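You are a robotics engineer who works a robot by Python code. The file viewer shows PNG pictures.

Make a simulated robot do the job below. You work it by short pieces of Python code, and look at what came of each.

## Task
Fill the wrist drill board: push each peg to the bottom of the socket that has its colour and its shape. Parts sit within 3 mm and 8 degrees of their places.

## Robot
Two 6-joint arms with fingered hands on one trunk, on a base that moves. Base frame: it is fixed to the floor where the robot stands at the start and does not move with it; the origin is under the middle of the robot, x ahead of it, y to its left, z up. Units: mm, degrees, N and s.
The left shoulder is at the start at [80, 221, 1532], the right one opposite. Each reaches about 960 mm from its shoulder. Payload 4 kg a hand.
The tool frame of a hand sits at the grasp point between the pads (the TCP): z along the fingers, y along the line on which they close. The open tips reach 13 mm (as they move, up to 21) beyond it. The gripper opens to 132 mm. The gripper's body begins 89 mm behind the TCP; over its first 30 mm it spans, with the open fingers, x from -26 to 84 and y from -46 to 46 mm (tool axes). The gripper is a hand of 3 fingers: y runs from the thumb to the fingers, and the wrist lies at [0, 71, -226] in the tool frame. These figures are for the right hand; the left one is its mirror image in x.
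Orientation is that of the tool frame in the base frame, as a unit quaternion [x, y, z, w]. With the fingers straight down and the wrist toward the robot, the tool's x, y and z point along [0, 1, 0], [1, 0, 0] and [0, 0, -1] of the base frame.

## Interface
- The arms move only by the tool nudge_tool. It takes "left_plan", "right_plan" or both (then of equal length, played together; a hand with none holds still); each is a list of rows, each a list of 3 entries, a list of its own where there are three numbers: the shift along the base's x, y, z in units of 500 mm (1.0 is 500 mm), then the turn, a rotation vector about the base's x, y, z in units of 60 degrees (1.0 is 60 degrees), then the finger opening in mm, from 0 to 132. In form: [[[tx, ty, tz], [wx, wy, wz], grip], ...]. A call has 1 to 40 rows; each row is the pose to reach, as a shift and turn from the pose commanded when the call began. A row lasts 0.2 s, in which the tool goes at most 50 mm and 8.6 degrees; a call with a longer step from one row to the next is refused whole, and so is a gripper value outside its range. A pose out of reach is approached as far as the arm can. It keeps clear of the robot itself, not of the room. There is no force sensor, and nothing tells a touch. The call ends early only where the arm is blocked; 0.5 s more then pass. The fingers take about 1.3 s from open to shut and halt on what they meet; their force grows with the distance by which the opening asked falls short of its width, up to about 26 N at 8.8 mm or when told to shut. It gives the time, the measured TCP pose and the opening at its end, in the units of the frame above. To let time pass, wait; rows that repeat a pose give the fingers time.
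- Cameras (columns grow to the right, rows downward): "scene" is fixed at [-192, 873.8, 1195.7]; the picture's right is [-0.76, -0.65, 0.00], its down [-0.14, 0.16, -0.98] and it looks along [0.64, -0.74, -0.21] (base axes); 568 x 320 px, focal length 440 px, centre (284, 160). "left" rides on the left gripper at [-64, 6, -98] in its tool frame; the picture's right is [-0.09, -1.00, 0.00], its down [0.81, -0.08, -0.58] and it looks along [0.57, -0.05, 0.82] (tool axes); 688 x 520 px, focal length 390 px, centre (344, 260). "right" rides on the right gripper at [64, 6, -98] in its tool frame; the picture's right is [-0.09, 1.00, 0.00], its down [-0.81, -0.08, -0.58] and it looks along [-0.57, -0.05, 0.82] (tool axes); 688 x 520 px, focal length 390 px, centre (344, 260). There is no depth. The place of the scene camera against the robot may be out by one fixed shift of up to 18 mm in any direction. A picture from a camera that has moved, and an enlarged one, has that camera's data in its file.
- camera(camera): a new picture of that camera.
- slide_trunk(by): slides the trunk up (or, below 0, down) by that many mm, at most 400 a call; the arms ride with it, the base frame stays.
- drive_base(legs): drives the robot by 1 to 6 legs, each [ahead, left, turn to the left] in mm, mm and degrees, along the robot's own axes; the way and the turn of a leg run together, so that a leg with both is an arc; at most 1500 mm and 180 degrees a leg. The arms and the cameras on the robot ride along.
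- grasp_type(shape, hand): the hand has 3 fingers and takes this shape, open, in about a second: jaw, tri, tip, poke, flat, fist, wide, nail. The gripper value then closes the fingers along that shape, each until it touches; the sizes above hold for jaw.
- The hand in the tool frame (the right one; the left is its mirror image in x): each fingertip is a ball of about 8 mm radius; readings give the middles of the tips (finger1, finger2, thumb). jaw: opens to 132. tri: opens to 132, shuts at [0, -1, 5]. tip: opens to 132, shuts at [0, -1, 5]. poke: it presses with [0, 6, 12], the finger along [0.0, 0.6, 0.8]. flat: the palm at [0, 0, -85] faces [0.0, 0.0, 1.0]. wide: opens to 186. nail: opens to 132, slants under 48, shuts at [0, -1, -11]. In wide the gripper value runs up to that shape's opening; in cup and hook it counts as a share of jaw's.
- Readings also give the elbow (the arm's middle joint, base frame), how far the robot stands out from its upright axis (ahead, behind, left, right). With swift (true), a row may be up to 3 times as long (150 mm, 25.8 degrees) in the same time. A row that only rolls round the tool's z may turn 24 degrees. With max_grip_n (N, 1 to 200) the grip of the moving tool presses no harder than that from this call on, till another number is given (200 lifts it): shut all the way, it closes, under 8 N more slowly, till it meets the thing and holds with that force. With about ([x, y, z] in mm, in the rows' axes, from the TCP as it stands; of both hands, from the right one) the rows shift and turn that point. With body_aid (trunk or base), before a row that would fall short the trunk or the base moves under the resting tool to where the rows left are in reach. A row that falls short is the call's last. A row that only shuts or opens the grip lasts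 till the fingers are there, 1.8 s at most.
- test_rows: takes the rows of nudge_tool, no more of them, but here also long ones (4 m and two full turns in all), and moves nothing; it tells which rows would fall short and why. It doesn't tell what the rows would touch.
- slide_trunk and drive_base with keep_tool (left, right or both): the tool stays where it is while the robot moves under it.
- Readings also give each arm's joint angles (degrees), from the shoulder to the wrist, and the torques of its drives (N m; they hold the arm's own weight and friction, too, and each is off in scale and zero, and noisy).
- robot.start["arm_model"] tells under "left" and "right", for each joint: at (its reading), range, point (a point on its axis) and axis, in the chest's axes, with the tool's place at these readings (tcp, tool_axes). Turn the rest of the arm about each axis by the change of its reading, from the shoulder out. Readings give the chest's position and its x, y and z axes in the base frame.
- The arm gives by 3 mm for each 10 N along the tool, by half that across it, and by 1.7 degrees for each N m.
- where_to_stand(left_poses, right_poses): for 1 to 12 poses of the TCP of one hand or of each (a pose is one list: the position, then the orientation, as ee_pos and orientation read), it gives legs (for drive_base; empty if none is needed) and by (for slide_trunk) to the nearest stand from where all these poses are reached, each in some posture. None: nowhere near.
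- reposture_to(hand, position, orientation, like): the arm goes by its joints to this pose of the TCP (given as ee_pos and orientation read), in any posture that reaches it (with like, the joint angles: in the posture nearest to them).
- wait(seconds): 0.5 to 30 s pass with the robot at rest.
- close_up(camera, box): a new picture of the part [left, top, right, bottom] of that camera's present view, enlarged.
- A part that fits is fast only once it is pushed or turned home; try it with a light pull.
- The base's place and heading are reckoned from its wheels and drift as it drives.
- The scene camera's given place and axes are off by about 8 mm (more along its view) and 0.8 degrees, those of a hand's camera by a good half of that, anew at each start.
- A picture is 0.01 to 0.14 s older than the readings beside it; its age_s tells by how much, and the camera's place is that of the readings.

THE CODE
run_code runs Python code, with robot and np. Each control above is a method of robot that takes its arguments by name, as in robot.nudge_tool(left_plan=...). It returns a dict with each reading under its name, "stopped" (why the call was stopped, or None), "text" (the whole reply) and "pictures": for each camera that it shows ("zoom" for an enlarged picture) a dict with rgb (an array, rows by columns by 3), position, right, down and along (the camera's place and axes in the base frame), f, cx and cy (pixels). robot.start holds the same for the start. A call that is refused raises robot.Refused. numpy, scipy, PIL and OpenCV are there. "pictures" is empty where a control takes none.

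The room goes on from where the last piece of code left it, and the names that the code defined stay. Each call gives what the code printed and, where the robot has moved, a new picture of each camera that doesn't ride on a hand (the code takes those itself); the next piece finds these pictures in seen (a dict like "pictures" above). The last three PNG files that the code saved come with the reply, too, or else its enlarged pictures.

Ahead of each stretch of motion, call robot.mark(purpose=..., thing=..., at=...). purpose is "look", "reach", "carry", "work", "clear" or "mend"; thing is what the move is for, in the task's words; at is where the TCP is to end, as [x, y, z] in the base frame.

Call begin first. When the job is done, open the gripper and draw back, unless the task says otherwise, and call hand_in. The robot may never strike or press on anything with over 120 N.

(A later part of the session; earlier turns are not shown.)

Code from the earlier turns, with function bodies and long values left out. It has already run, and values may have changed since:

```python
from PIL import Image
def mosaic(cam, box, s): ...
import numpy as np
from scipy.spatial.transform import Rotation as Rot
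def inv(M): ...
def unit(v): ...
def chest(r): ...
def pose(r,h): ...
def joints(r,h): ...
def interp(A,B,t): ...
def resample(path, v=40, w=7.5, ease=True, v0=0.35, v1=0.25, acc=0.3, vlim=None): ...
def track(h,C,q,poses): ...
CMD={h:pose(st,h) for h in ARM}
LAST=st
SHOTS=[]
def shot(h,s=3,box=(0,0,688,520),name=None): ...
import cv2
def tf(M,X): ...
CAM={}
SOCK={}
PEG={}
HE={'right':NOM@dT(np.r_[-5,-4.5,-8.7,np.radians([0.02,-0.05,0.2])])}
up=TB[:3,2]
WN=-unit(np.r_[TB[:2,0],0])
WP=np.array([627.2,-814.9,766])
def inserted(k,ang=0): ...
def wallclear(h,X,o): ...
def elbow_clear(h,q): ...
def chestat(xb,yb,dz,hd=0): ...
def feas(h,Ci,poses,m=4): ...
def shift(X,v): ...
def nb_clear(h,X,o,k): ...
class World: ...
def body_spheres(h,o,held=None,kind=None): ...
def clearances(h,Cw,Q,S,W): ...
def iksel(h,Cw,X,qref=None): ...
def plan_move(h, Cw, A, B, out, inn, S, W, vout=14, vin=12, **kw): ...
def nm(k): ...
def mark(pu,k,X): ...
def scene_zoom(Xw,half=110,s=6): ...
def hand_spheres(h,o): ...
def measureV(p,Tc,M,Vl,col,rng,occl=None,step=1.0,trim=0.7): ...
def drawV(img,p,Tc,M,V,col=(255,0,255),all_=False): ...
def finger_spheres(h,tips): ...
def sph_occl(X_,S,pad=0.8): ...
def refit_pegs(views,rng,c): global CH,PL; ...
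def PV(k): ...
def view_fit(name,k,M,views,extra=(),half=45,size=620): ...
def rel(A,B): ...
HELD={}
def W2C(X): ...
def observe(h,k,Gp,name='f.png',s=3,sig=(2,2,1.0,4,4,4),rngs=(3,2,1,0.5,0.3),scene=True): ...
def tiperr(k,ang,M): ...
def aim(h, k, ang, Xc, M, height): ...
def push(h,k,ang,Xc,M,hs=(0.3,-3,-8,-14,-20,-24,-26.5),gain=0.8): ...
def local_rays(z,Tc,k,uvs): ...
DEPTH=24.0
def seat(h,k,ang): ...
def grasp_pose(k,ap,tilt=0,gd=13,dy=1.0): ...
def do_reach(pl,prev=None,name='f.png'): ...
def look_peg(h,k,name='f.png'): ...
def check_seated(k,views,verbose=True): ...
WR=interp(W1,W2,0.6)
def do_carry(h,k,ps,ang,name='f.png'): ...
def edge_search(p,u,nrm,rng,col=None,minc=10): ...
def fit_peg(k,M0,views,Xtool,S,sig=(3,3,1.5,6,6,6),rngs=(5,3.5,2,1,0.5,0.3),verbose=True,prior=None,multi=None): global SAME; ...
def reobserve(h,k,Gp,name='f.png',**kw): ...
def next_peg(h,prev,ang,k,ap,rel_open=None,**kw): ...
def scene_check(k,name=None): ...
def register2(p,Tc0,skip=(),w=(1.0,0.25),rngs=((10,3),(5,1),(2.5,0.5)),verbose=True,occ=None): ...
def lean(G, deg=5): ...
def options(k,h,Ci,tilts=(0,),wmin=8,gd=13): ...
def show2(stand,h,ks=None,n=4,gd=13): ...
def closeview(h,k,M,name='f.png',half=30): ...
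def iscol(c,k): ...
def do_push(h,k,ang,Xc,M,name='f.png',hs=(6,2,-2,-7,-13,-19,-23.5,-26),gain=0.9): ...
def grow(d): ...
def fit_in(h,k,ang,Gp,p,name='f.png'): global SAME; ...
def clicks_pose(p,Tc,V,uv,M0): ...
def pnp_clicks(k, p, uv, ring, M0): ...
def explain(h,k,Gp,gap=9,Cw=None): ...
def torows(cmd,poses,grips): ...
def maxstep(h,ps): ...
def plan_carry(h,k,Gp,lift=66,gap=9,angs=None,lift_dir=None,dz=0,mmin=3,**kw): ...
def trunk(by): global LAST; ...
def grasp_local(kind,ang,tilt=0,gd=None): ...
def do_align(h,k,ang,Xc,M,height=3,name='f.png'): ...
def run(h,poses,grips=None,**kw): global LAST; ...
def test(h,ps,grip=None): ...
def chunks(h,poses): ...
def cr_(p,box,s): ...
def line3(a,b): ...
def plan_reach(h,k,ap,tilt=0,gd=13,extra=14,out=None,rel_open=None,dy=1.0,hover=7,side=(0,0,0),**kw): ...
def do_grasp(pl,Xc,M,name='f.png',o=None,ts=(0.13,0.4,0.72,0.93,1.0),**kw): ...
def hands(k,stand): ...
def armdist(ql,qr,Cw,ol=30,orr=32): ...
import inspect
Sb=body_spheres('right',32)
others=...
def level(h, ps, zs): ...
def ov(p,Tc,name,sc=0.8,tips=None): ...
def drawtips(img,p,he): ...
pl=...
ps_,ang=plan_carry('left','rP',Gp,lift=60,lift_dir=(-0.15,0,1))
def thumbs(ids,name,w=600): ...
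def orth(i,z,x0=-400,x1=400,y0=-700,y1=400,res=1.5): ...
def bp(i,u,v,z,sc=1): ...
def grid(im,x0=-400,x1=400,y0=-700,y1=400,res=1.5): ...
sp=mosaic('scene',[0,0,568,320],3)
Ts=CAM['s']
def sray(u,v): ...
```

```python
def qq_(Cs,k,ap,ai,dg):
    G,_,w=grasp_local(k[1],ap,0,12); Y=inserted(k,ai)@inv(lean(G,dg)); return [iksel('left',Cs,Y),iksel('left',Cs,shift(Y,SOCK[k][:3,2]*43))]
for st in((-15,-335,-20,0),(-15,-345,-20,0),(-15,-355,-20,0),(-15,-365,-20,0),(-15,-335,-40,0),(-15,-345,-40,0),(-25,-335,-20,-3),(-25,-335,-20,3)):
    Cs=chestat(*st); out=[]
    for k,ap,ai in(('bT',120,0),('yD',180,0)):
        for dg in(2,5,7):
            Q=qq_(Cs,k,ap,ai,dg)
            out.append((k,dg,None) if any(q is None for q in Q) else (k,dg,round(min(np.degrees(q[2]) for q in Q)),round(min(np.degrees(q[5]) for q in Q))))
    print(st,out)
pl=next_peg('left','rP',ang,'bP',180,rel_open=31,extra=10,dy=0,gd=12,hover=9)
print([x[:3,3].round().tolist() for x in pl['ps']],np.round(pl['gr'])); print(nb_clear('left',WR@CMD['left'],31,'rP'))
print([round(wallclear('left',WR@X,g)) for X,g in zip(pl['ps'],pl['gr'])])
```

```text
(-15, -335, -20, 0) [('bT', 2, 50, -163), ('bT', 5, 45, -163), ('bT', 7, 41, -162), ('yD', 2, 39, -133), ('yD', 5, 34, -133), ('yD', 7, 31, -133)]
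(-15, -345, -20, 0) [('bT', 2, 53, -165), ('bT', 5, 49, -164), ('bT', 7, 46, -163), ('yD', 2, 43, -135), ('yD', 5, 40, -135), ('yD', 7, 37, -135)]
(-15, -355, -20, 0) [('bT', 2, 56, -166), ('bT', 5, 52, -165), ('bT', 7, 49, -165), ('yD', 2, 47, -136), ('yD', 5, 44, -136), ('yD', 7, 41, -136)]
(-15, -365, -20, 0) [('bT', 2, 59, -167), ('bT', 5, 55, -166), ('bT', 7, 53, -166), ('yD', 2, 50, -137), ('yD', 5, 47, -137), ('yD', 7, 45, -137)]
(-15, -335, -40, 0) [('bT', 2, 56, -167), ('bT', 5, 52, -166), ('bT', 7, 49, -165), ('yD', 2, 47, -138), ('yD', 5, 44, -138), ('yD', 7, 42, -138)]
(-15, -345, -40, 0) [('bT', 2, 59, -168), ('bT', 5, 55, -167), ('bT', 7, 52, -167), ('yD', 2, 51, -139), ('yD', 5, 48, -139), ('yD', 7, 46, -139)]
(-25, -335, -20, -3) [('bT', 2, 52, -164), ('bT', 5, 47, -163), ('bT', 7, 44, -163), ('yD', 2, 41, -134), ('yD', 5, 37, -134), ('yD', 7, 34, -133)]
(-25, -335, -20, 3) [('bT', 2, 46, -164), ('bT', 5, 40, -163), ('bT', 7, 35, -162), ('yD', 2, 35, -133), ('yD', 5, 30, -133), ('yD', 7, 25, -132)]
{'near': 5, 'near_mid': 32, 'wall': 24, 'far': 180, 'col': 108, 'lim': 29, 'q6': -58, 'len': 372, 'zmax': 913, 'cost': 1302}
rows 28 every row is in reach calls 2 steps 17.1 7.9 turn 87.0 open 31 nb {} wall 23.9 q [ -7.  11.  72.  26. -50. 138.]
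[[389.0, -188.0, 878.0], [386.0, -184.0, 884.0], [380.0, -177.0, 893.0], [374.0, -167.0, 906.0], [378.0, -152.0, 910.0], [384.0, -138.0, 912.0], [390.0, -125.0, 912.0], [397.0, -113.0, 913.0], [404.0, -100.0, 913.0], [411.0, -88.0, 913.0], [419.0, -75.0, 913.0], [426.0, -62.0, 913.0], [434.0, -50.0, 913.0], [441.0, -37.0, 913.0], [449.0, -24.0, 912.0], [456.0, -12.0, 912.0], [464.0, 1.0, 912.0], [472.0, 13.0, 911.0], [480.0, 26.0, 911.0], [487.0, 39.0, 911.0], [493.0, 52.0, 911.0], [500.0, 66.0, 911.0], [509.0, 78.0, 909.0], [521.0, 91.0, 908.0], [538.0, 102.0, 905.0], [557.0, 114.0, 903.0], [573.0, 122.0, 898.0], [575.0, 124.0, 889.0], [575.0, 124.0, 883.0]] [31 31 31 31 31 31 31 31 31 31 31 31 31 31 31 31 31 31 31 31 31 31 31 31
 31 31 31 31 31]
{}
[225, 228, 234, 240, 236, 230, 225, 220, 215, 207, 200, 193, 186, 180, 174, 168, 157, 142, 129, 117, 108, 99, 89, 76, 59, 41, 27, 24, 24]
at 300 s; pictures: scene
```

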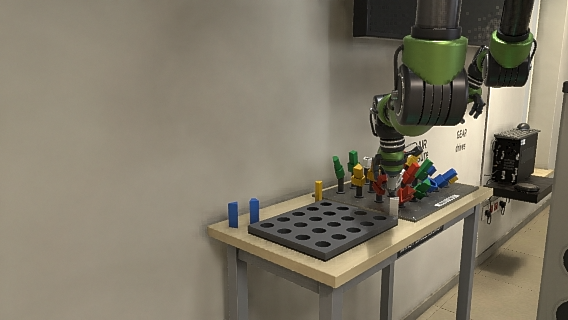

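```python
Xc,M=do_reach(pl,'rP','g.png'); scene_check('rP','c.png'); ov(SHOTS[-1],CAM[SHOTS[-1]['id']],'f.png',0.6,True)
```

```text
t 300.8 err [-0.7  0.6 -0.1] [0.07 0.1  0.2 ] open 31.2 q [-51.9, 2.9, 0.0, 84.5, 7.0, -81.0, 10.5]
t 307.5 err [ 0.9  0.2 -0.4] [ 0.25  0.38 -0.18] open 31.4 q [-6.8, 9.8, 0.0, 79.9, 23.6, -56.7, 141.2]
reg 73 dots 7 n 187 med 0.17 shift [-0.97 -0.73 -0.31] [-0.17 -0.03  0.04] sd [0.06 0.07 0.07]
peg fit n [234] inl 232 med [0.014] sd [0.07 0.02 0.12] [0.03 0.05 0.12]
tool-cmd xyz [-1.09  0.51  0.36] rot [-0.44  0.2   0.24] | peg moved xyz [-0.12 -0.03  0.15] rot [ 0.02 -0.13 -0.25]
seated rP inl 87 top offset [ 0.18 -0.1  -1.16] [ 0.5  1.3 -0.6]
at 308 s; pictures: scene, g.png, c.png, f.png
```

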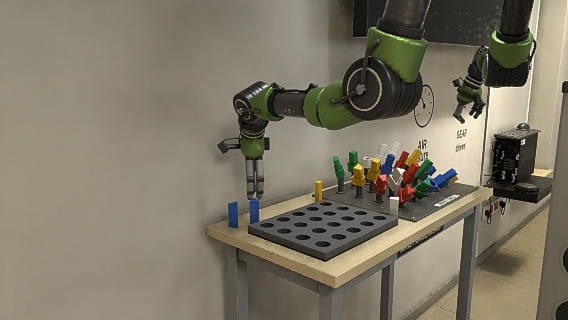

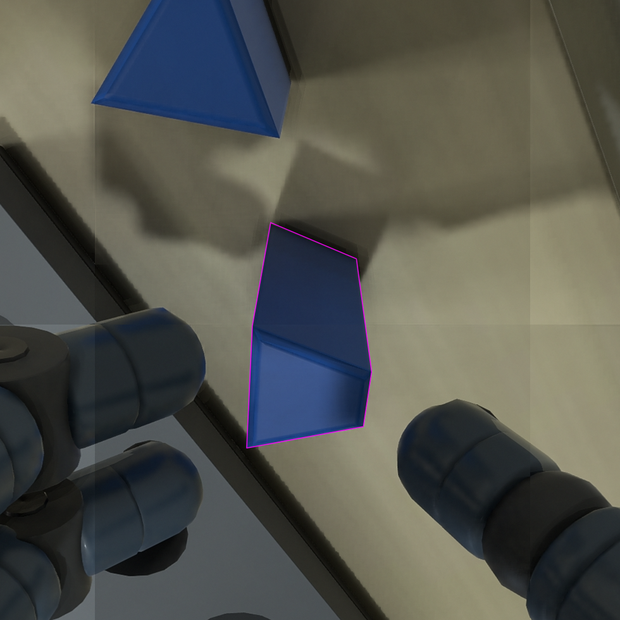

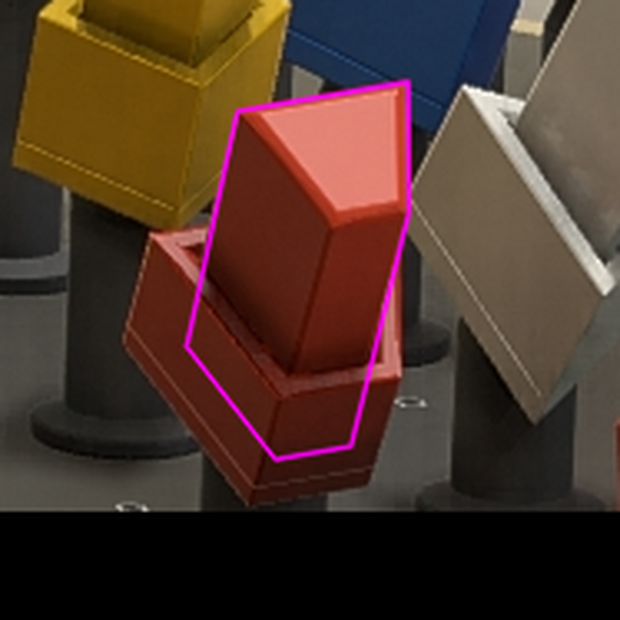

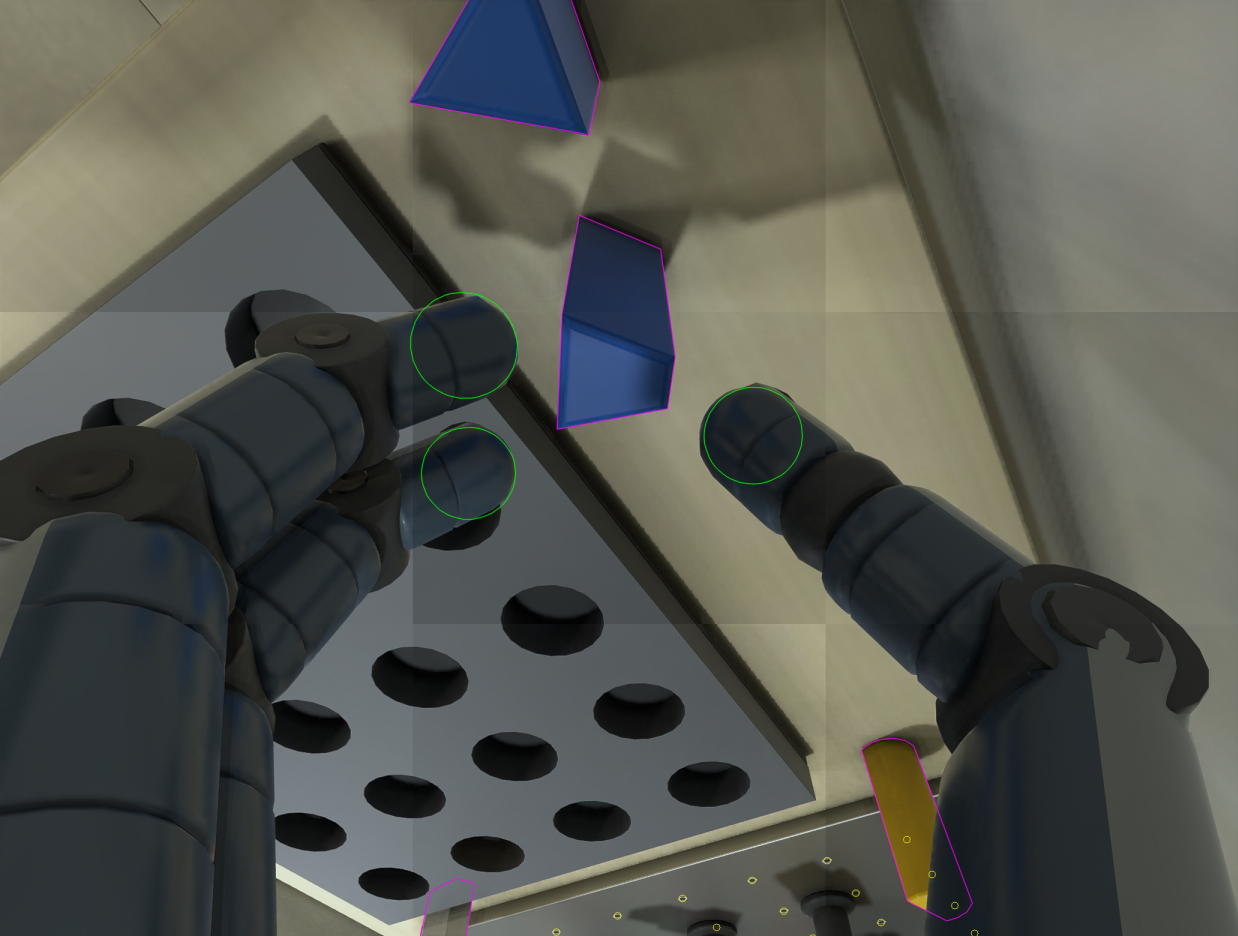

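```python
Gp=do_grasp(pl,Xc,M); print(Gp.round(2))
h='left'; k='bP'; Cw=WR@chest(LAST); STEP=np.array([-15,-342,0.]); C2=shift(Cw,STEP)
A=WR@CMD[h]; B2=shift(inserted(k,0)@inv(Gp),SOCK[k][:3,2]*43); qa=iksel(h,Cw,shift(A,up*60)); qb=iksel(h,C2,B2); print(np.degrees(qa).round(),np.degrees(qb).round(),B2[:3,3].round())
XR=interp(A,B2,0.5); XR[:3,3]=[400,50,980]; qr=iksel(h,Cw,XR); print(np.degrees(qr).round(),elbow_clear(h,qr))
Sh=body_spheres(h,18,Gp,'P'); Wk=World(skip=(k,))
print([[round(float(a[0])) for a in clearances(h,shift(Cw,STEP*t),qr[None],Sh,Wk)[:4]] for t in np.linspace(0,1.1,12)])
print([[round(float(a[0])) for a in clearances('right',shift(Cw,STEP*t),joints(LAST,'right')[None],Sb,Wk)[:4]] for t in (0,0.5,1,1.1)])
path,vl,ix,info=plan_move(h,Cw,A,XR,unit([-0.12,0,1])*50,None,Sh,World(skip=(k,),other=[(tf(WR,a),tf(WR,b),r) for a,b,r in others(h)]),vout=18)
psL,_=resample([W2C(x) for x in path],44,8,vlim=vl); print(len(psL),test(h,psL),[x[:3,3].round().tolist() for x in psL]); print([round(wallclear('left',WR@X,18)) for X in psL])
```

```text
t 310.2 err [-0.3 -1.4  0.3] [ 0.22  0.53 -0.17] open 17.8 q [-6.9, 10.4, 0.0, 73.4, 25.7, -51.1, 138.2]
[[-12.2, 15.2, 4.5], [12.0, 15.8, 4.8], [0.0, -15.9, 3.0]]
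reg 74 dots 0 n 30 med 0.09 shift [-0.15 -0.32 -1.51] [ 0.11  0.11 -0.28] sd [0.39 0.38 0.47]
starts [(np.int64(237), 0.0), (np.int64(236), 0.0), (np.int64(236), 0.0), (np.int64(235), 0.0), (np.int64(235), 0.0), (np.int64(233), 0.0), (np.int64(232), 0.0)]
peg fit n [178, 83] inl 235 med [0.025, 0.048] sd [0.08 0.03 0.07] [0.04 0.09 0.15]
tool-cmd xyz [-0.01 -0.55 -1.24] rot [-0.63  0.06 -0.12] | slip xyz [-1.53 -0.68 -0.07] rot [ 3.9   0.35 -1.1 ]
[[ 1.000e+00  2.000e-02  1.000e-02 -1.430e+00]
 [ 2.000e-02 -1.000e+00  7.000e-02  1.410e+00]
 [ 1.000e-02 -7.000e-02 -1.000e+00 -1.189e+01]
 [ 0.000e+00  0.000e+00  0.000e+00  1.000e+00]]
[ -7.   9.  85.  23. -60. 143.] [-69. -27. 111.  -6. -53. 108.] [ 269. -356.  898.]
[-33. -18. 122.  12. -68. 120.] 174.6239008203013
[[109, 211, 177, 100], [109, 211, 177, 100], [109, 212, 177, 100], [109, 212, 177, 100], [90, 212, 177, 100], [62, 213, 177, 100], [40, 213, 177, 100], [31, 213, 177, 100], [39, 214, 177, 100], [30, 214, 177, 100], [28, 214, 177, 100], [40, 215, 177, 100]]
[[199, 191, 182, 284], [308, 193, 187, 284], [320, 194, 192, 284], [330, 195, 193, 284]]
{'near': 25, 'near_mid': 42, 'wall': 31, 'far': 177, 'col': 94, 'lim': 25, 'q6': -58, 'len': 204, 'zmax': 980, 'cost': 122}
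12 every row is in reach calls 1 steps 29.0 7.5 turn 51.0 [[574.0, 122.0, 858.0], [573.0, 122.0, 871.0], [571.0, 122.0, 888.0], [567.0, 122.0, 906.0], [547.0, 114.0, 918.0], [522.0, 103.0, 929.0], [497.0, 92.0, 939.0], [473.0, 81.0, 949.0], [448.0, 71.0, 960.0], [425.0, 61.0, 969.0], [409.0, 54.0, 976.0], [399.0, 50.0, 980.0]]
[26, 27, 29, 33, 52, 75, 100, 126, 153, 180, 199, 211]
at 310 s; pictures: scene, f.png
```

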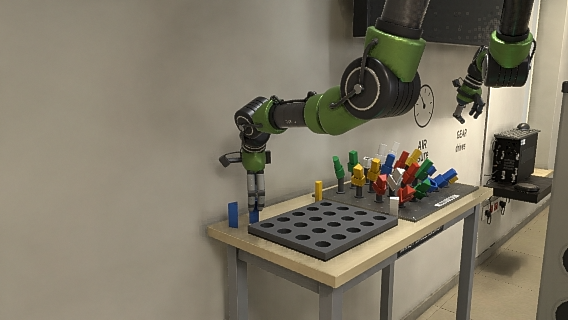

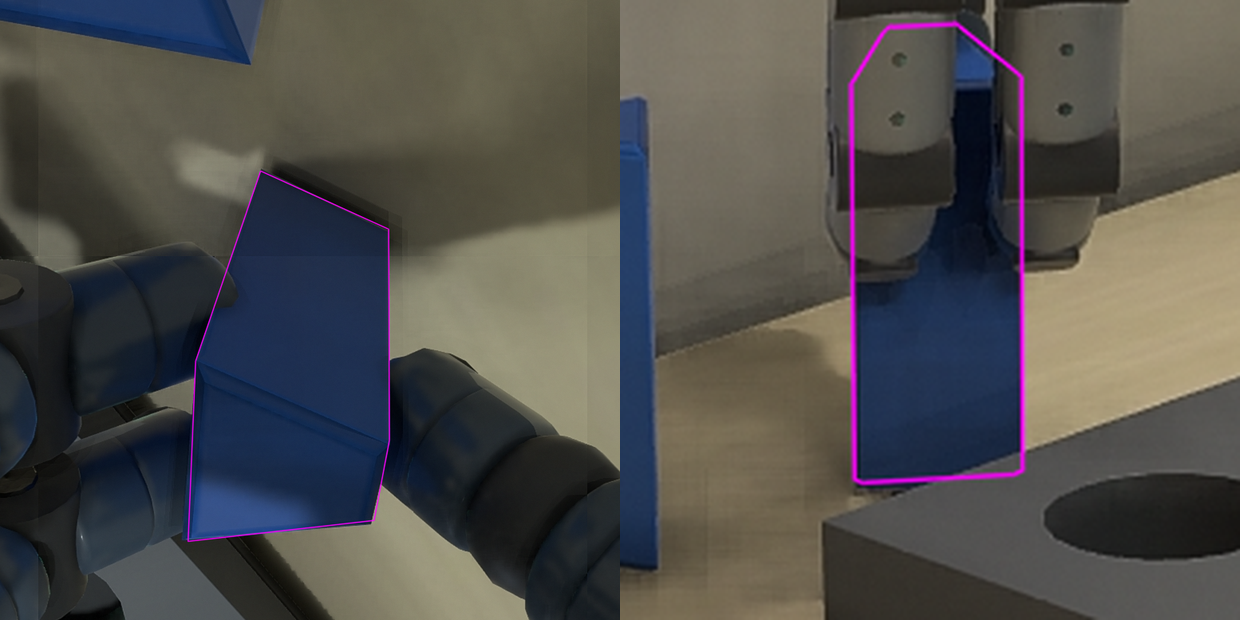

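```python
XR[:3,3]=[385,50,992]; qr=iksel(h,Cw,XR); print(np.degrees(qr).round(),round(elbow_clear(h,qr)),min(round(float(clearances(h,shift(Cw,STEP*t),qr[None],Sh,Wk)[0][0])) for t in np.linspace(0,1.1,23)))
path,vl,ix,info=plan_move(h,Cw,A,XR,unit([-0.12,0,1])*50,None,Sh,World(skip=(k,),other=[(tf(WR,a),tf(WR,b),r) for a,b,r in others(h)]),vout=18)
psL,_=resample([W2C(x) for x in path],44,8,vlim=vl); print(len(psL),test(h,psL))
mark('carry','bP',psL[-1]); r0=run(h,psL); print(r0['left_fingertips'],r0['robot x, y, heading'],r0['chest position'])
mark('carry','bP',shift(psL[-1],STEP))
r=robot.drive_base(legs=[[-14,-342,0]]); LAST=r; print(r['text'])
for hh in CMD: print(hh,(pose(r,hh)[:3,3]-pose(r0,hh)[:3,3]).round(1),rel(pose(r0,hh),pose(r,hh)))
```

```text
[-35. -19. 125.  11. -69. 122.] 178 35
{'near': 25, 'near_mid': 44, 'wall': 31, 'far': 165, 'col': 94, 'lim': 22, 'q6': -58, 'len': 221, 'zmax': 992, 'cost': 130}
12 every row is in reach calls 1 steps 31.6 7.6 turn 51.0
t 313.3 err [-0.5  1.8  1.3] [ 0.05 -0.25  0.05] open 17.3 q [-34.8, -19.6, 0.0, 125.8, 10.5, -69.2, 122.6]
[[-12.4, 15.0, 5.9], [12.0, 15.8, 4.8], [0.2, -17.4, 2.9]] [5.6, -3.3, -0.2] [2.3, -1.2, 1513.0]
clock: 316.6
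left_ee_pos: [370.4, -298.8, 992.5]
left_orientation: [-0.059, 0.974, 0.087, 0.203]
left_opening: 17.3
left_shape: jaw
left_fingertips: [[-12.4, 15.0, 5.9], [12.0, 15.8, 4.8], [0.2, -17.4, 2.9]]
left_joint angles: [-34.7, -19.6, 0.0, 125.8, 10.6, -69.2, 122.6]
left_joint torques: [-0.38, 3.86, -0.58, 7.97, 0.02, 0.59, 0.07]
left_elbow: [-5.0, -80.1, 1146.4]
right_ee_pos: [364.9, -1137.3, 1002.7]
right_orientation: [0.914, -0.227, 0.17, 0.29]
right_opening: 31.9
right_shape: jaw
right_fingertips: [[12.2, 24.1, 3.8], [-12.0, 22.6, 4.3], [0.5, -24.8, 4.0]]
right_joint angles: [65.2, 23.4, 0.0, 77.5, 25.1, -88.8, 45.3]
right_joint torques: [1.31, 18.11, 0.32, 6.44, 0.59, 0.5, -0.23]
right_elbow: [145.9, -737.9, 1185.4]
trunk travel left (down, up): [-765.0, 75.0]
robot x, y, heading: [-13.0, -353.2, 0.1]
stands out: [433.0, 290.0, 346.0, 826.0]
chest position: [-12.6, -352.6, 1512.0]
chest axes: [[1.0, -0.0003, -0.0011], [0.0003, 1.0, 0.0008], [0.0011, -0.0008, 1.0]]
left [ -13.5 -350.8   -1. ] xyz [  40.6  -341.28  -71.57] rot [-0.12  0.24  0.05]
right [ -13.9 -350.7   -0.6] xyz [ 99.26 262.39 210.91] rot [0.03 0.1  0.03]
at 317 s; pictures: scene
```

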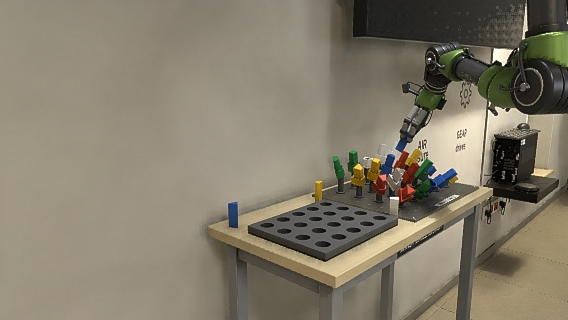

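```python
for hh in CMD: CMD[hh]=shift(CMD[hh],[-13.9,-350.9,0])
WR1=WR.copy(); p=shot('left',3); X0=WR@pose(r,'left'); S_=finger_spheres('left',r['left_fingertips']); occ=sph_occl(X0,S_)
old=PEG['bP']; PEG['bP']=X0@Gp
ov(p,X0@HE['left'],'g.png',0.6)
Tc=register2(p,X0@HE['left'],skip=('bP',),w=(10,0.6),rngs=((60,15),(35,10),(20,5),(10,3),(5,1),(2.5,.5)),occ=occ)
Tc=register2(p,Tc,skip=('bP',),w=(10,0.6),occ=occ); Xc=Tc@inv(HE['left']); PEG['bP']=Xc@Gp
ov(p,Tc,'f.png',0.6); PEG['bP']=old
print((Xc[:3,3]-X0[:3,3]).round(2),np.degrees(Rot.from_matrix(Xc[:3,:3]@X0[:3,:3].T).as_rotvec()).round(2))
X0c=WR@CMD['left']; print((Xc[:3,3]-X0c[:3,3]).round(2),np.degrees(Rot.from_matrix(Xc[:3,:3]@X0c[:3,:3].T).as_rotvec()).round(2))
for i in(63,65,67,71,73):
    q=SHOTS[i]; a=CAM[i]@inv(HE['left']); b=WR@pose(q['read'],'left'); c=WR@q['cmd']; print(i,(a[:3,3]-b[:3,3]).round(1),np.degrees(Rot.from_matrix(a[:3,:3]@b[:3,:3].T).as_rotvec()).round(2),(a[:3,3]-c[:3,3]).round(1),np.degrees(Rot.from_matrix(a[:3,:3]@c[:3,:3].T).as_rotvec()).round(2))
```

```text
reg 75 dots 4 n 546 med 0.27 shift [-6.65 -1.05  0.4 ] [-0.1   0.07  0.02] sd [0.13 0.14 0.07]
reg 75 dots 19 n 577 med 0.25 shift [-0.01 -0.06  0.01] [-0.01  0.    0.  ] sd [0.07 0.07 0.04]
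[-0.74  6.56  0.1 ] [-0.1   0.09  0.01]
[-0.8   8.47  0.38] [0.04 0.1  0.09]
63 [-0.2  0.3  0.6] [ 0.08  0.12 -0.  ] [ 0.4 -0.3  0.1] [0.3  0.01 0.15]
65 [-0.6  1.   0.5] [-0.1  -0.15  0.09] [-0.6  0.4 -0.1] [-0.07  0.2  -0.09]
67 [0.2 0.4 1.3] [0.16 0.   0.08] [ 0.2 -0.2  0.3] [0.28 0.04 0.14]
71 [-0.5  0.3  1.3] [ 0.11 -0.17  0.01] [-1.1 -0.3  0.5] [-0.01 -0.19 -0.05]
73 [-0.6  1.   0. ] [-0.14  0.09 -0.05] [ 0.3  1.2 -0.4] [ 0.11  0.47 -0.24]
at 317 s; pictures: g.png, f.png
```

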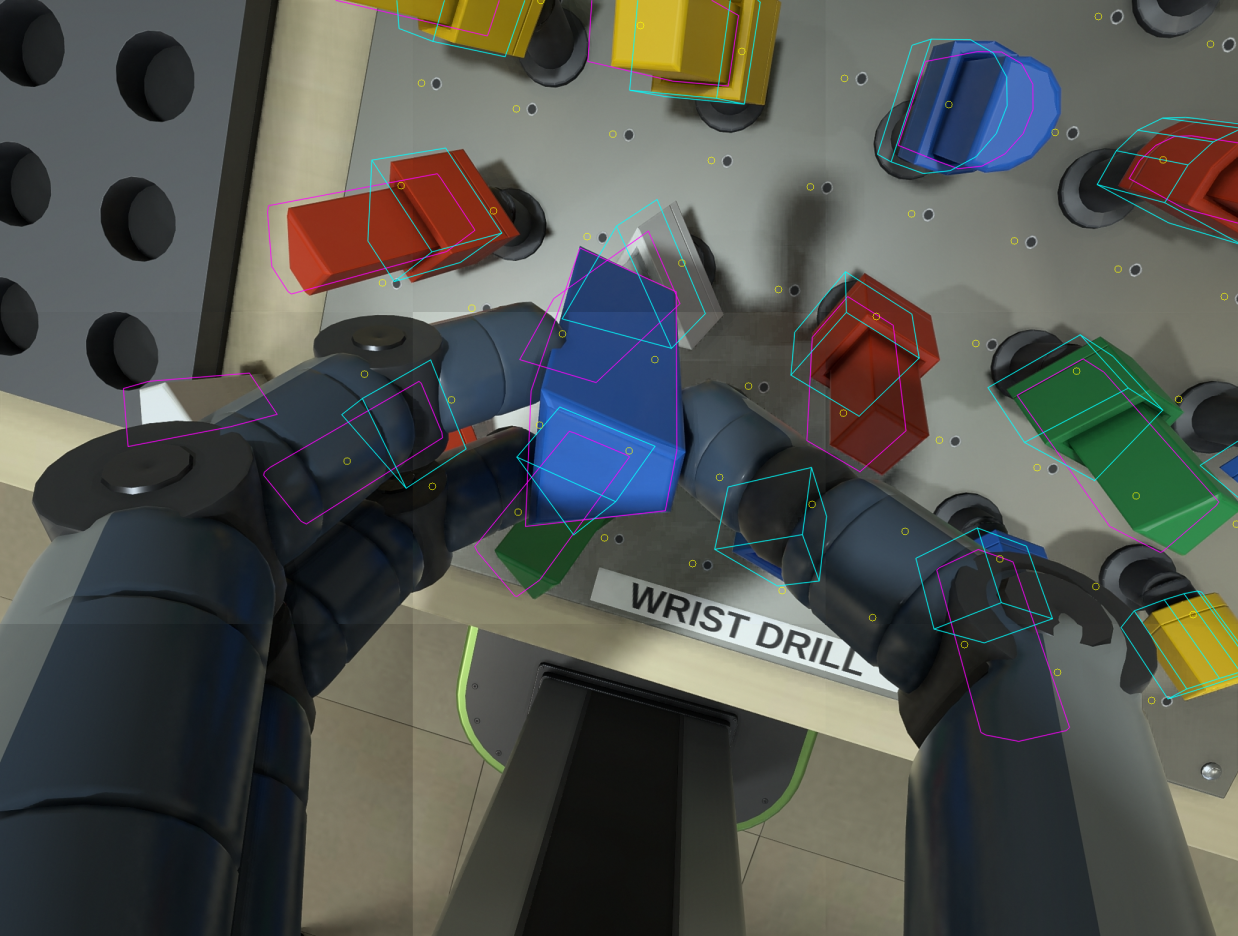

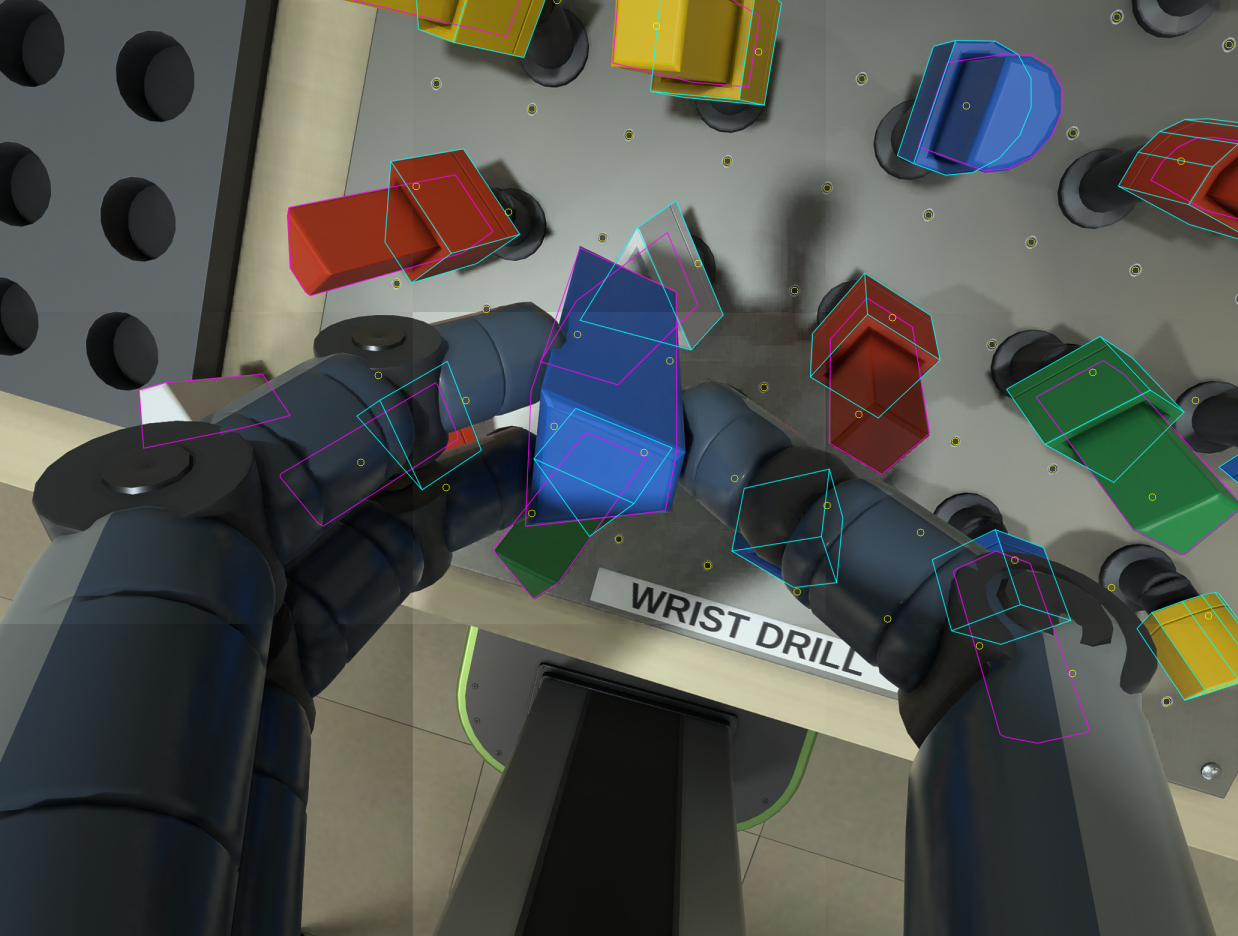

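```python
WR=shift(WR1,[-0.5,6.4,0]); CAM[p['id']]=Tc
Xc=Tc@inv(HE['left']); M,_=fit_peg('bP',Xc@Gp,[(p,Tc),(scene_zoom(tf(Xc@Gp,[0,0,-40]),50),CAM['s'])],Xc,S_,(2,2,1,4,4,4),(3,2,1,.5,.3)); print(rel(Gp,inv(Xc)@M)); Gp=inv(Xc)@M; HELD['left']=('bP',Gp)
h='left'; k='bP'; ang=0; Cw=WR@chest(LAST); ax=SOCK[k][:3,2]; X=inserted(k,0)@inv(Gp); B=shift(X,ax*(DEPTH+9))
print(feas(h,inv(Cw),[X,B,shift(B,ax*10)],3),nb_clear(h,X,32,k))
path,vl,ix,info=plan_move(h,Cw,WR@CMD[h],B,None,-ax*10,body_spheres(h,18,Gp,'P'),World(skip=(k,),other=[(tf(WR,a),tf(WR,b),r_) for a,b,r_ in others(h)]),vin=14)
ps_,_=resample([W2C(x) for x in path],44,8,vlim=vl); ps_[-1]=W2C(B); print(test(h,ps_),[x[:3,3].round().tolist() for x in ps_])
Q=track(h,chest(LAST),joints(LAST,h),ps_); print(np.degrees(Q).round(),min(elbow_clear(h,q) for q in Q),[armdist(q,joints(LAST,'right'),Cw) for q in Q[-2:]])
```

```text
starts [(np.int64(287), 0.0), (np.int64(287), 0.0), (np.int64(286), 0.0), (np.int64(286), 0.0), (np.int64(286), 0.0), (np.int64(285), 0.0), (np.int64(285), 0.0)]
peg fit n [200, 125] inl 282 med [0.02, 0.068] sd [0.05 0.02 0.04] [0.03 0.07 0.11]
xyz [-0.65  1.    0.58] rot [-1.33 -0.19 -2.15]
(array([-1.04324585, -0.42974629,  1.82499588,  0.02290827, -0.82207771,
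        1.68667252]), np.float64(35.14408171077631)) {}
{'near': 0, 'near_mid': 22, 'wall': 228, 'far': 164, 'col': 103, 'lim': 22, 'q6': -51, 'len': 162, 'zmax': 992, 'cost': 101}
every row is in reach calls 1 steps 22.6 7.5 turn 50.0 [[362.0, -305.0, 987.0], [348.0, -312.0, 979.0], [330.0, -321.0, 969.0], [312.0, -330.0, 958.0], [294.0, -338.0, 947.0], [277.0, -347.0, 935.0], [267.0, -356.0, 918.0], [266.0, -361.0, 903.0], [272.0, -361.0, 895.0], [276.0, -362.0, 891.0]]
[[-37. -20. 125.  10. -68. 121.]
 [-41. -22. 125.   9. -66. 118.]
 [-46. -25. 124.   6. -63. 116.]
 [-51. -27. 123.   4. -60. 114.]
 [-57. -28. 122.   1. -58. 112.]
 [-63. -29. 119.  -2. -56. 111.]
 [-67. -29. 116.  -4. -54. 110.]
 [-68. -28. 113.  -4. -52. 107.]
 [-66. -28. 111.  -3. -51. 105.]
 [-65. -27. 110.  -3. -50. 104.]] 181.9325829404617 [279, 281]
at 317 s; pictures: scene, 1285_zoom.png
```

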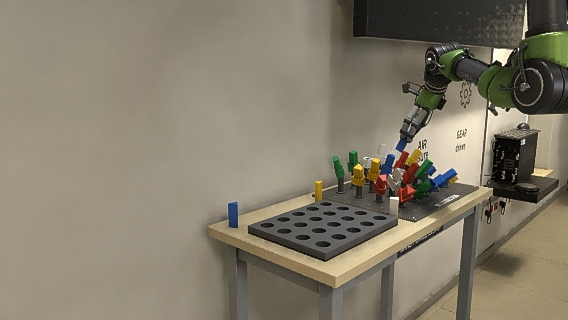

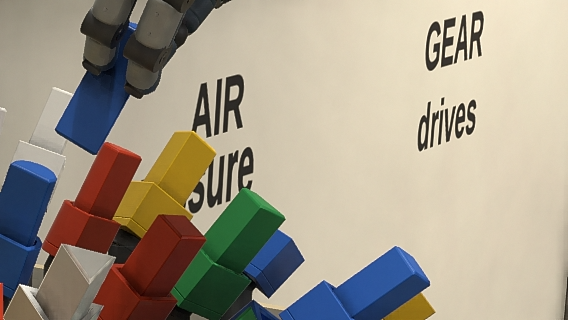

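```python
Xc,M,x=do_carry('left','bP',ps_,0)
```

```text
t 319.1 err [-0.6  3.2 -0.2] [-0.23 -0.25 -0.01] open 17.2 q [-66.4, -27.8, 0.0, 110.3, -3.8, -49.4, 105.5]
[[-12.4, 15.0, 5.9], [12.5, 14.8, 5.3], [0.2, -17.4, 2.9]]
reg 76 dots 13 n 375 med 0.28 shift [ 1.11 -0.61 -0.77] [-0.19 -0.06 -0.01] sd [0.06 0.06 0.04]
starts [(np.int64(307), 0.0), (np.int64(307), 0.0), (np.int64(306), 0.0), (np.int64(306), 0.0), (np.int64(306), 0.0), (np.int64(306), 0.0), (np.int64(305), 0.0)]
peg fit n [201, 156] inl 305 med [0.03, 0.124] sd [0.05 0.02 0.04] [0.03 0.06 0.12]
tool-cmd xyz [ 1.78  1.11 -0.77] rot [-0.07 -0.1  -0.13] | slip xyz [-0.36  0.23  0.2 ] rot [-0.79 -0.66 -0.32]
tip in socket frame [ 1.9  -1.42 10.04] rot [-0.86 -0.56 -0.19]
at 319 s; pictures: scene, f.png
```

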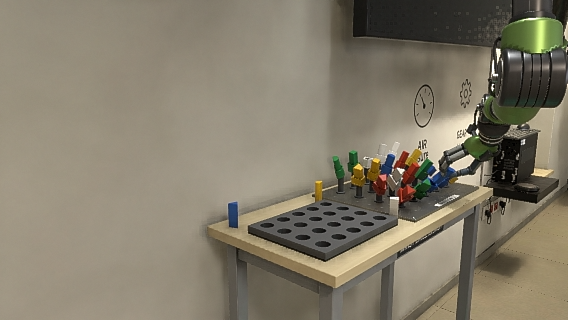

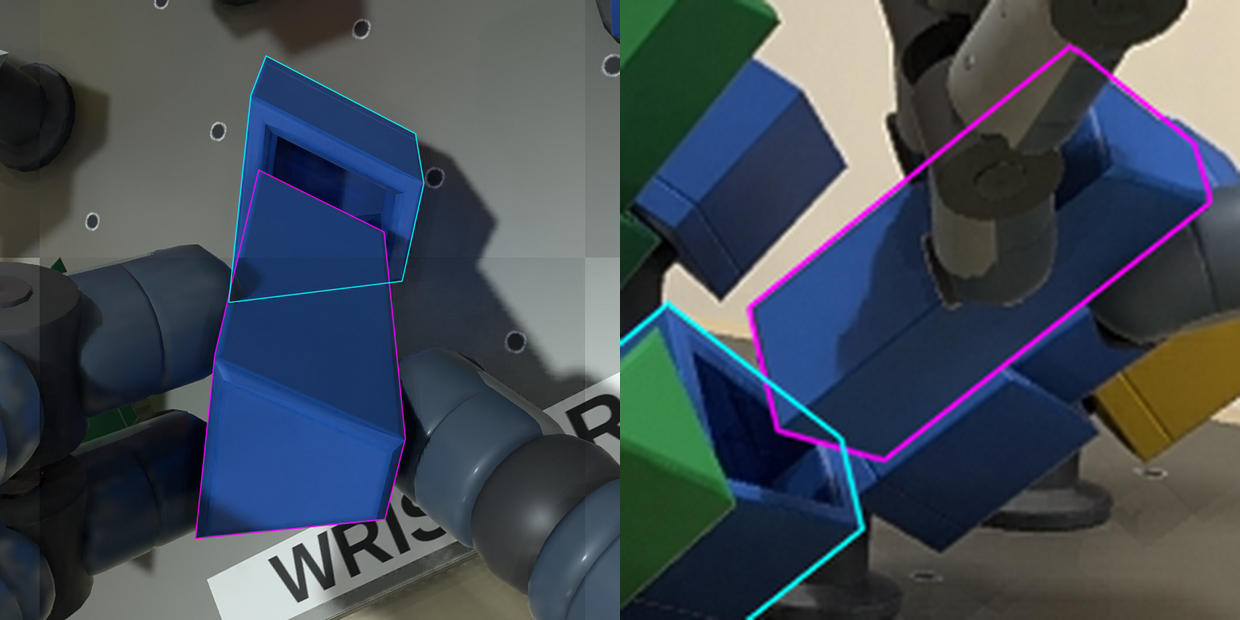

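```python
CMD['left']=shift(CMD['left'],[-0.5,1.9,0.3])
Xc,M,x=do_align('left','bP',0,Xc,M)
```

```text
t 320.1 err [ 0.1 -0.4  0.2] [-0.02 -0.26  0.05] open 17.2 q [-64.4, -27.4, 0.0, 109.4, -1.4, -48.2, 102.1]
[[-12.4, 15.0, 5.9], [12.5, 14.8, 5.3], [0.2, -17.4, 2.9]]
reg 77 dots 14 n 366 med 0.31 shift [-0.01 -0.12 -0.44] [-0.14 -0.01  0.04] sd [0.05 0.06 0.04]
starts [(np.int64(312), 0.0), (np.int64(312), 0.0), (np.int64(312), 0.0), (np.int64(312), 0.0), (np.int64(311), 0.0), (np.int64(311), 0.0), (np.int64(310), 0.0)]
peg fit n [202, 156] inl 310 med [0.032, 0.101] sd [0.05 0.02 0.04] [0.03 0.06 0.11]
tool-cmd xyz [-0.51 -0.11 -0.48] rot [-0.15 -0.04 -0.02] | slip xyz [ 0.04  0.01 -0.05] rot [ 0.    0.01 -0.03]
tip in socket frame [-0.85 -0.23  3.22] rot [-0.08 -0.05 -0.13]
at 320 s; pictures: scene, f.png
```

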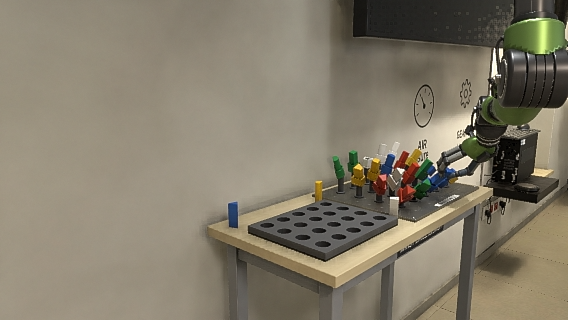

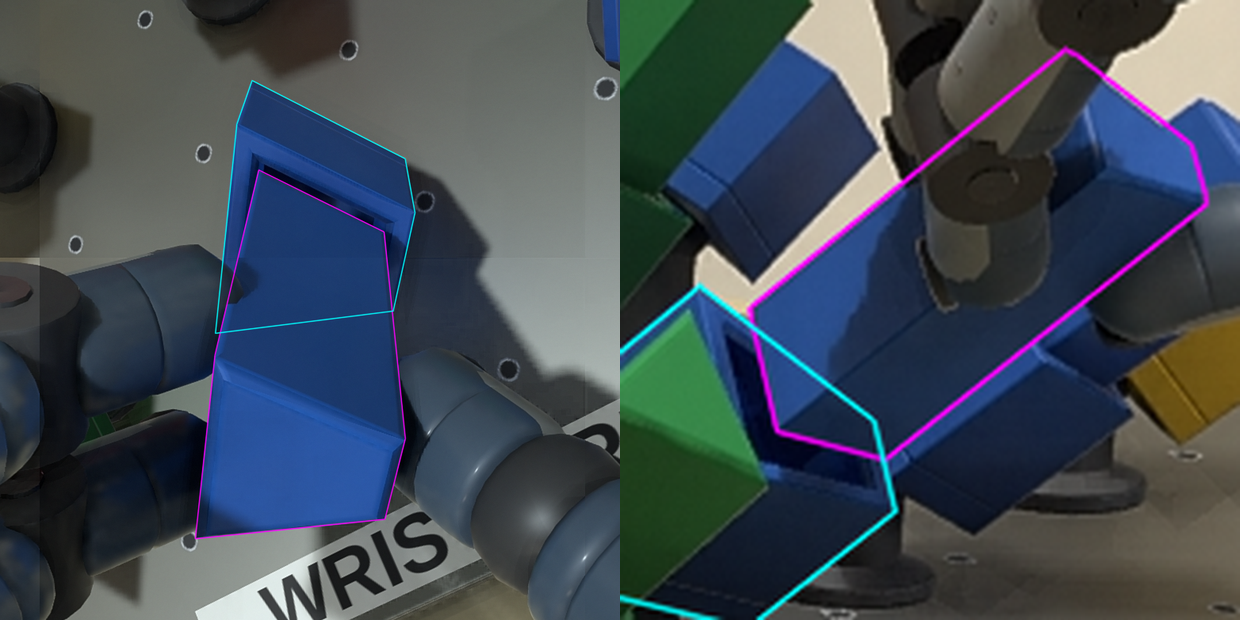

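```python
Xc,M,x=do_push('left','bP',0,Xc,M,hs=(1,-2,-7,-13,-19,-23.5,-26),gain=0.7)
```

```text
t 322.1 err [-0.7 -0.6  1. ] [ 0.03 -0.25  0.17] open 17.7 q [-59.6, -25.2, 0.0, 104.5, 2.3, -45.6, 95.6]
[[-11.8, 14.2, 5.0], [12.7, 15.1, 4.1], [0.2, -17.4, 2.9]]
reg 78 dots 14 n 287 med 0.44 shift [ 0.17  0.68 -1.11] [-0.02 -0.01  0.16] sd [0.04 0.05 0.03]
if it did not slip: tip in socket frame [ -0.44   0.33 -24.  ] rot [-0.06  0.03 -0.1 ]
inliers/depth [(158, -23.7), (158, -23.7), (151, -23.8), (135, -23.8), (85, -23.3), (81, -23.9)]
tool-cmd xyz [-0.65 -0.49 -2.5 ] rot [-0.19 -0.09  0.04]
tip in socket frame [ -0.65   0.26 -23.71] rot [-0.28  0.33 -0.23]
at 322 s; pictures: scene, f.png
```

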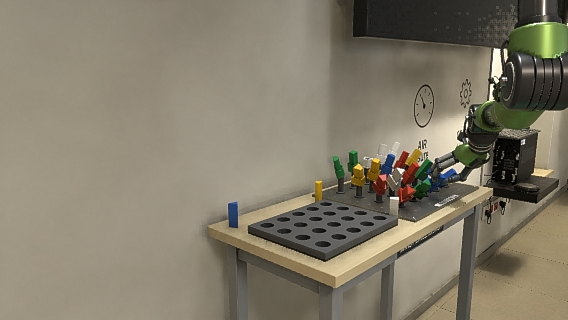

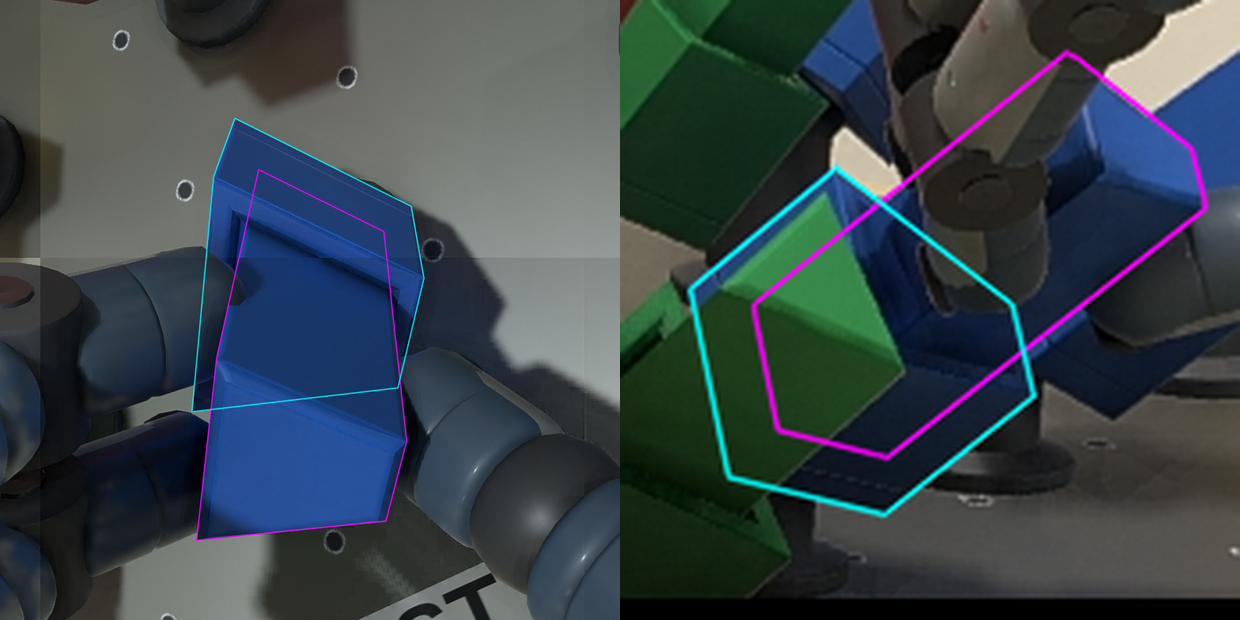

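```python
pl=next_peg('left','bP',0,'bT',120,rel_open=31,extra=13,dy=1.0,gd=13,hover=10,side=(-4,0,0))
print([x[:3,3].round().tolist() for x in pl['ps']],np.round(pl['gr'])); print(nb_clear('left',WR@CMD['left'],31,'bP'))
print([round(wallclear('left',WR@X,g)) for X,g in zip(pl['ps'],pl['gr'])])
X=pl['X']; S=hand_spheres('left',pl['o']); print(((tf(X,S[:,:3])-WP)@WN-S[:,3]).round(),X[:3,:3].round(2).tolist())
Q=track('left',chest(LAST),joints(LAST,'left'),pl['ps']); print(np.degrees(Q).round()[::2],min(elbow_clear('left',q) for q in Q))
Cw=WR@chest(LAST); o=options('wP','right',inv(Cw),(0,))[0]; print(armdist(Q[-1],o['qp'],Cw),armdist(Q[-1],o['qi'],Cw))
```

```text
{'near': 5, 'near_mid': 21, 'wall': 11, 'far': 158, 'col': 24, 'lim': 23, 'q6': -49, 'len': 647, 'zmax': 936, 'cost': 1068}
rows 23 every row is in reach calls 1 steps 42.8 7.8 turn 124.0 open 23.2 nb {} wall 8.5 q [ 34.  36.  32.  40. -46. 111.]
[[301.0, -362.0, 866.0], [295.0, -361.0, 871.0], [287.0, -361.0, 880.0], [275.0, -360.0, 892.0], [270.0, -344.0, 907.0], [276.0, -317.0, 919.0], [288.0, -286.0, 928.0], [304.0, -255.0, 933.0], [323.0, -224.0, 935.0], [342.0, -193.0, 936.0], [362.0, -161.0, 935.0], [382.0, -127.0, 934.0], [403.0, -92.0, 931.0], [425.0, -57.0, 928.0], [447.0, -22.0, 924.0], [469.0, 14.0, 920.0], [489.0, 51.0, 916.0], [511.0, 87.0, 911.0], [535.0, 118.0, 907.0], [556.0, 140.0, 905.0], [574.0, 156.0, 903.0], [588.0, 166.0, 899.0], [590.0, 168.0, 890.0], [590.0, 168.0, 884.0]] [31. 31. 31. 31. 30. 29. 29. 28. 27. 26. 25. 24. 24. 23. 23. 23. 23. 23.
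 23. 23. 23. 23. 23. 23.]
{}
[313, 318, 327, 338, 344, 340, 331, 318, 300, 276, 252, 228, 205, 183, 160, 140, 123, 97, 71, 48, 29, 15, 13, 13]
[ 79.  85.  90.  97. 101.  93.  83.  75.  81.  86.  92.  96.  89.  79.
  39.  32.  24.  17.   8.  18.  26.  23.  38.  50.  46.  63.  69.] [[-0.21, -0.98, 0.0], [-0.98, 0.21, -0.0], [0.0, -0.0, -1.0]]
[[-58. -25. 104.   4. -46.  94.]
 [-62. -26. 108.   1. -48.  98.]
 [-64. -30. 115.  -1. -50. 105.]
 [-49. -35. 122.   6. -50. 103.]
 [-27. -36. 124.  17. -53.  93.]
 [ -5. -31. 122.  26. -60.  87.]
 [ 11. -22. 117.  32. -67.  89.]
 [ 22. -11. 108.  33. -71.  96.]
 [ 29.   1.  95.  34. -71. 105.]
 [ 33.  14.  77.  34. -67. 114.]
 [ 34.  25.  61.  34. -61. 119.]
 [ 34.  31.  50.  34. -56. 120.]] 100.4827039073873
58 279
at 322 s; pictures: scene
```

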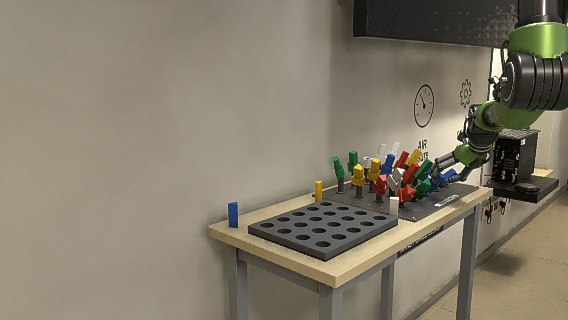

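```python
for i,pts in((73,[(843,3),(935,270),(1035,560)]),(69,[(1230,40),(900,265),(400,600)]),(65,[(1057,5),(880,368),(620,905)])):
    for u,v in pts:
        p=SHOTS[i]; Tc=CAM[i]; d=Tc[:3,:3]@np.array([(u/0.6-p['cx'])/p['f'],(v/0.6-p['cy'])/p['f'],1]); X=Tc[:3,3]+d*(799.7-Tc[2,3])/d[2]; print(i,X.round(1),round((X-WP)@WN,1))
Image.fromarray(SHOTS[73]['rgb'][0:1000,1200:2064]).save('t.png')
```

```text
73 [647.1 144.4 799.7] 12.8
73 [644.4  77.7 799.7] 13.2
73 [639.8 -39.8 799.7] 13.8
69 [646.  114.8 799.7] 12.9
69 [643.8  36.7 799.7] 12.4
69 [ 636.3 -156.8  799.7] 13.3
65 [644.8 101.1 799.7] 13.6
65 [641.7  13.7 799.7] 13.7
65 [ 630.6 -326.6  799.7] 13.2
at 322 s; pictures: t.png
```

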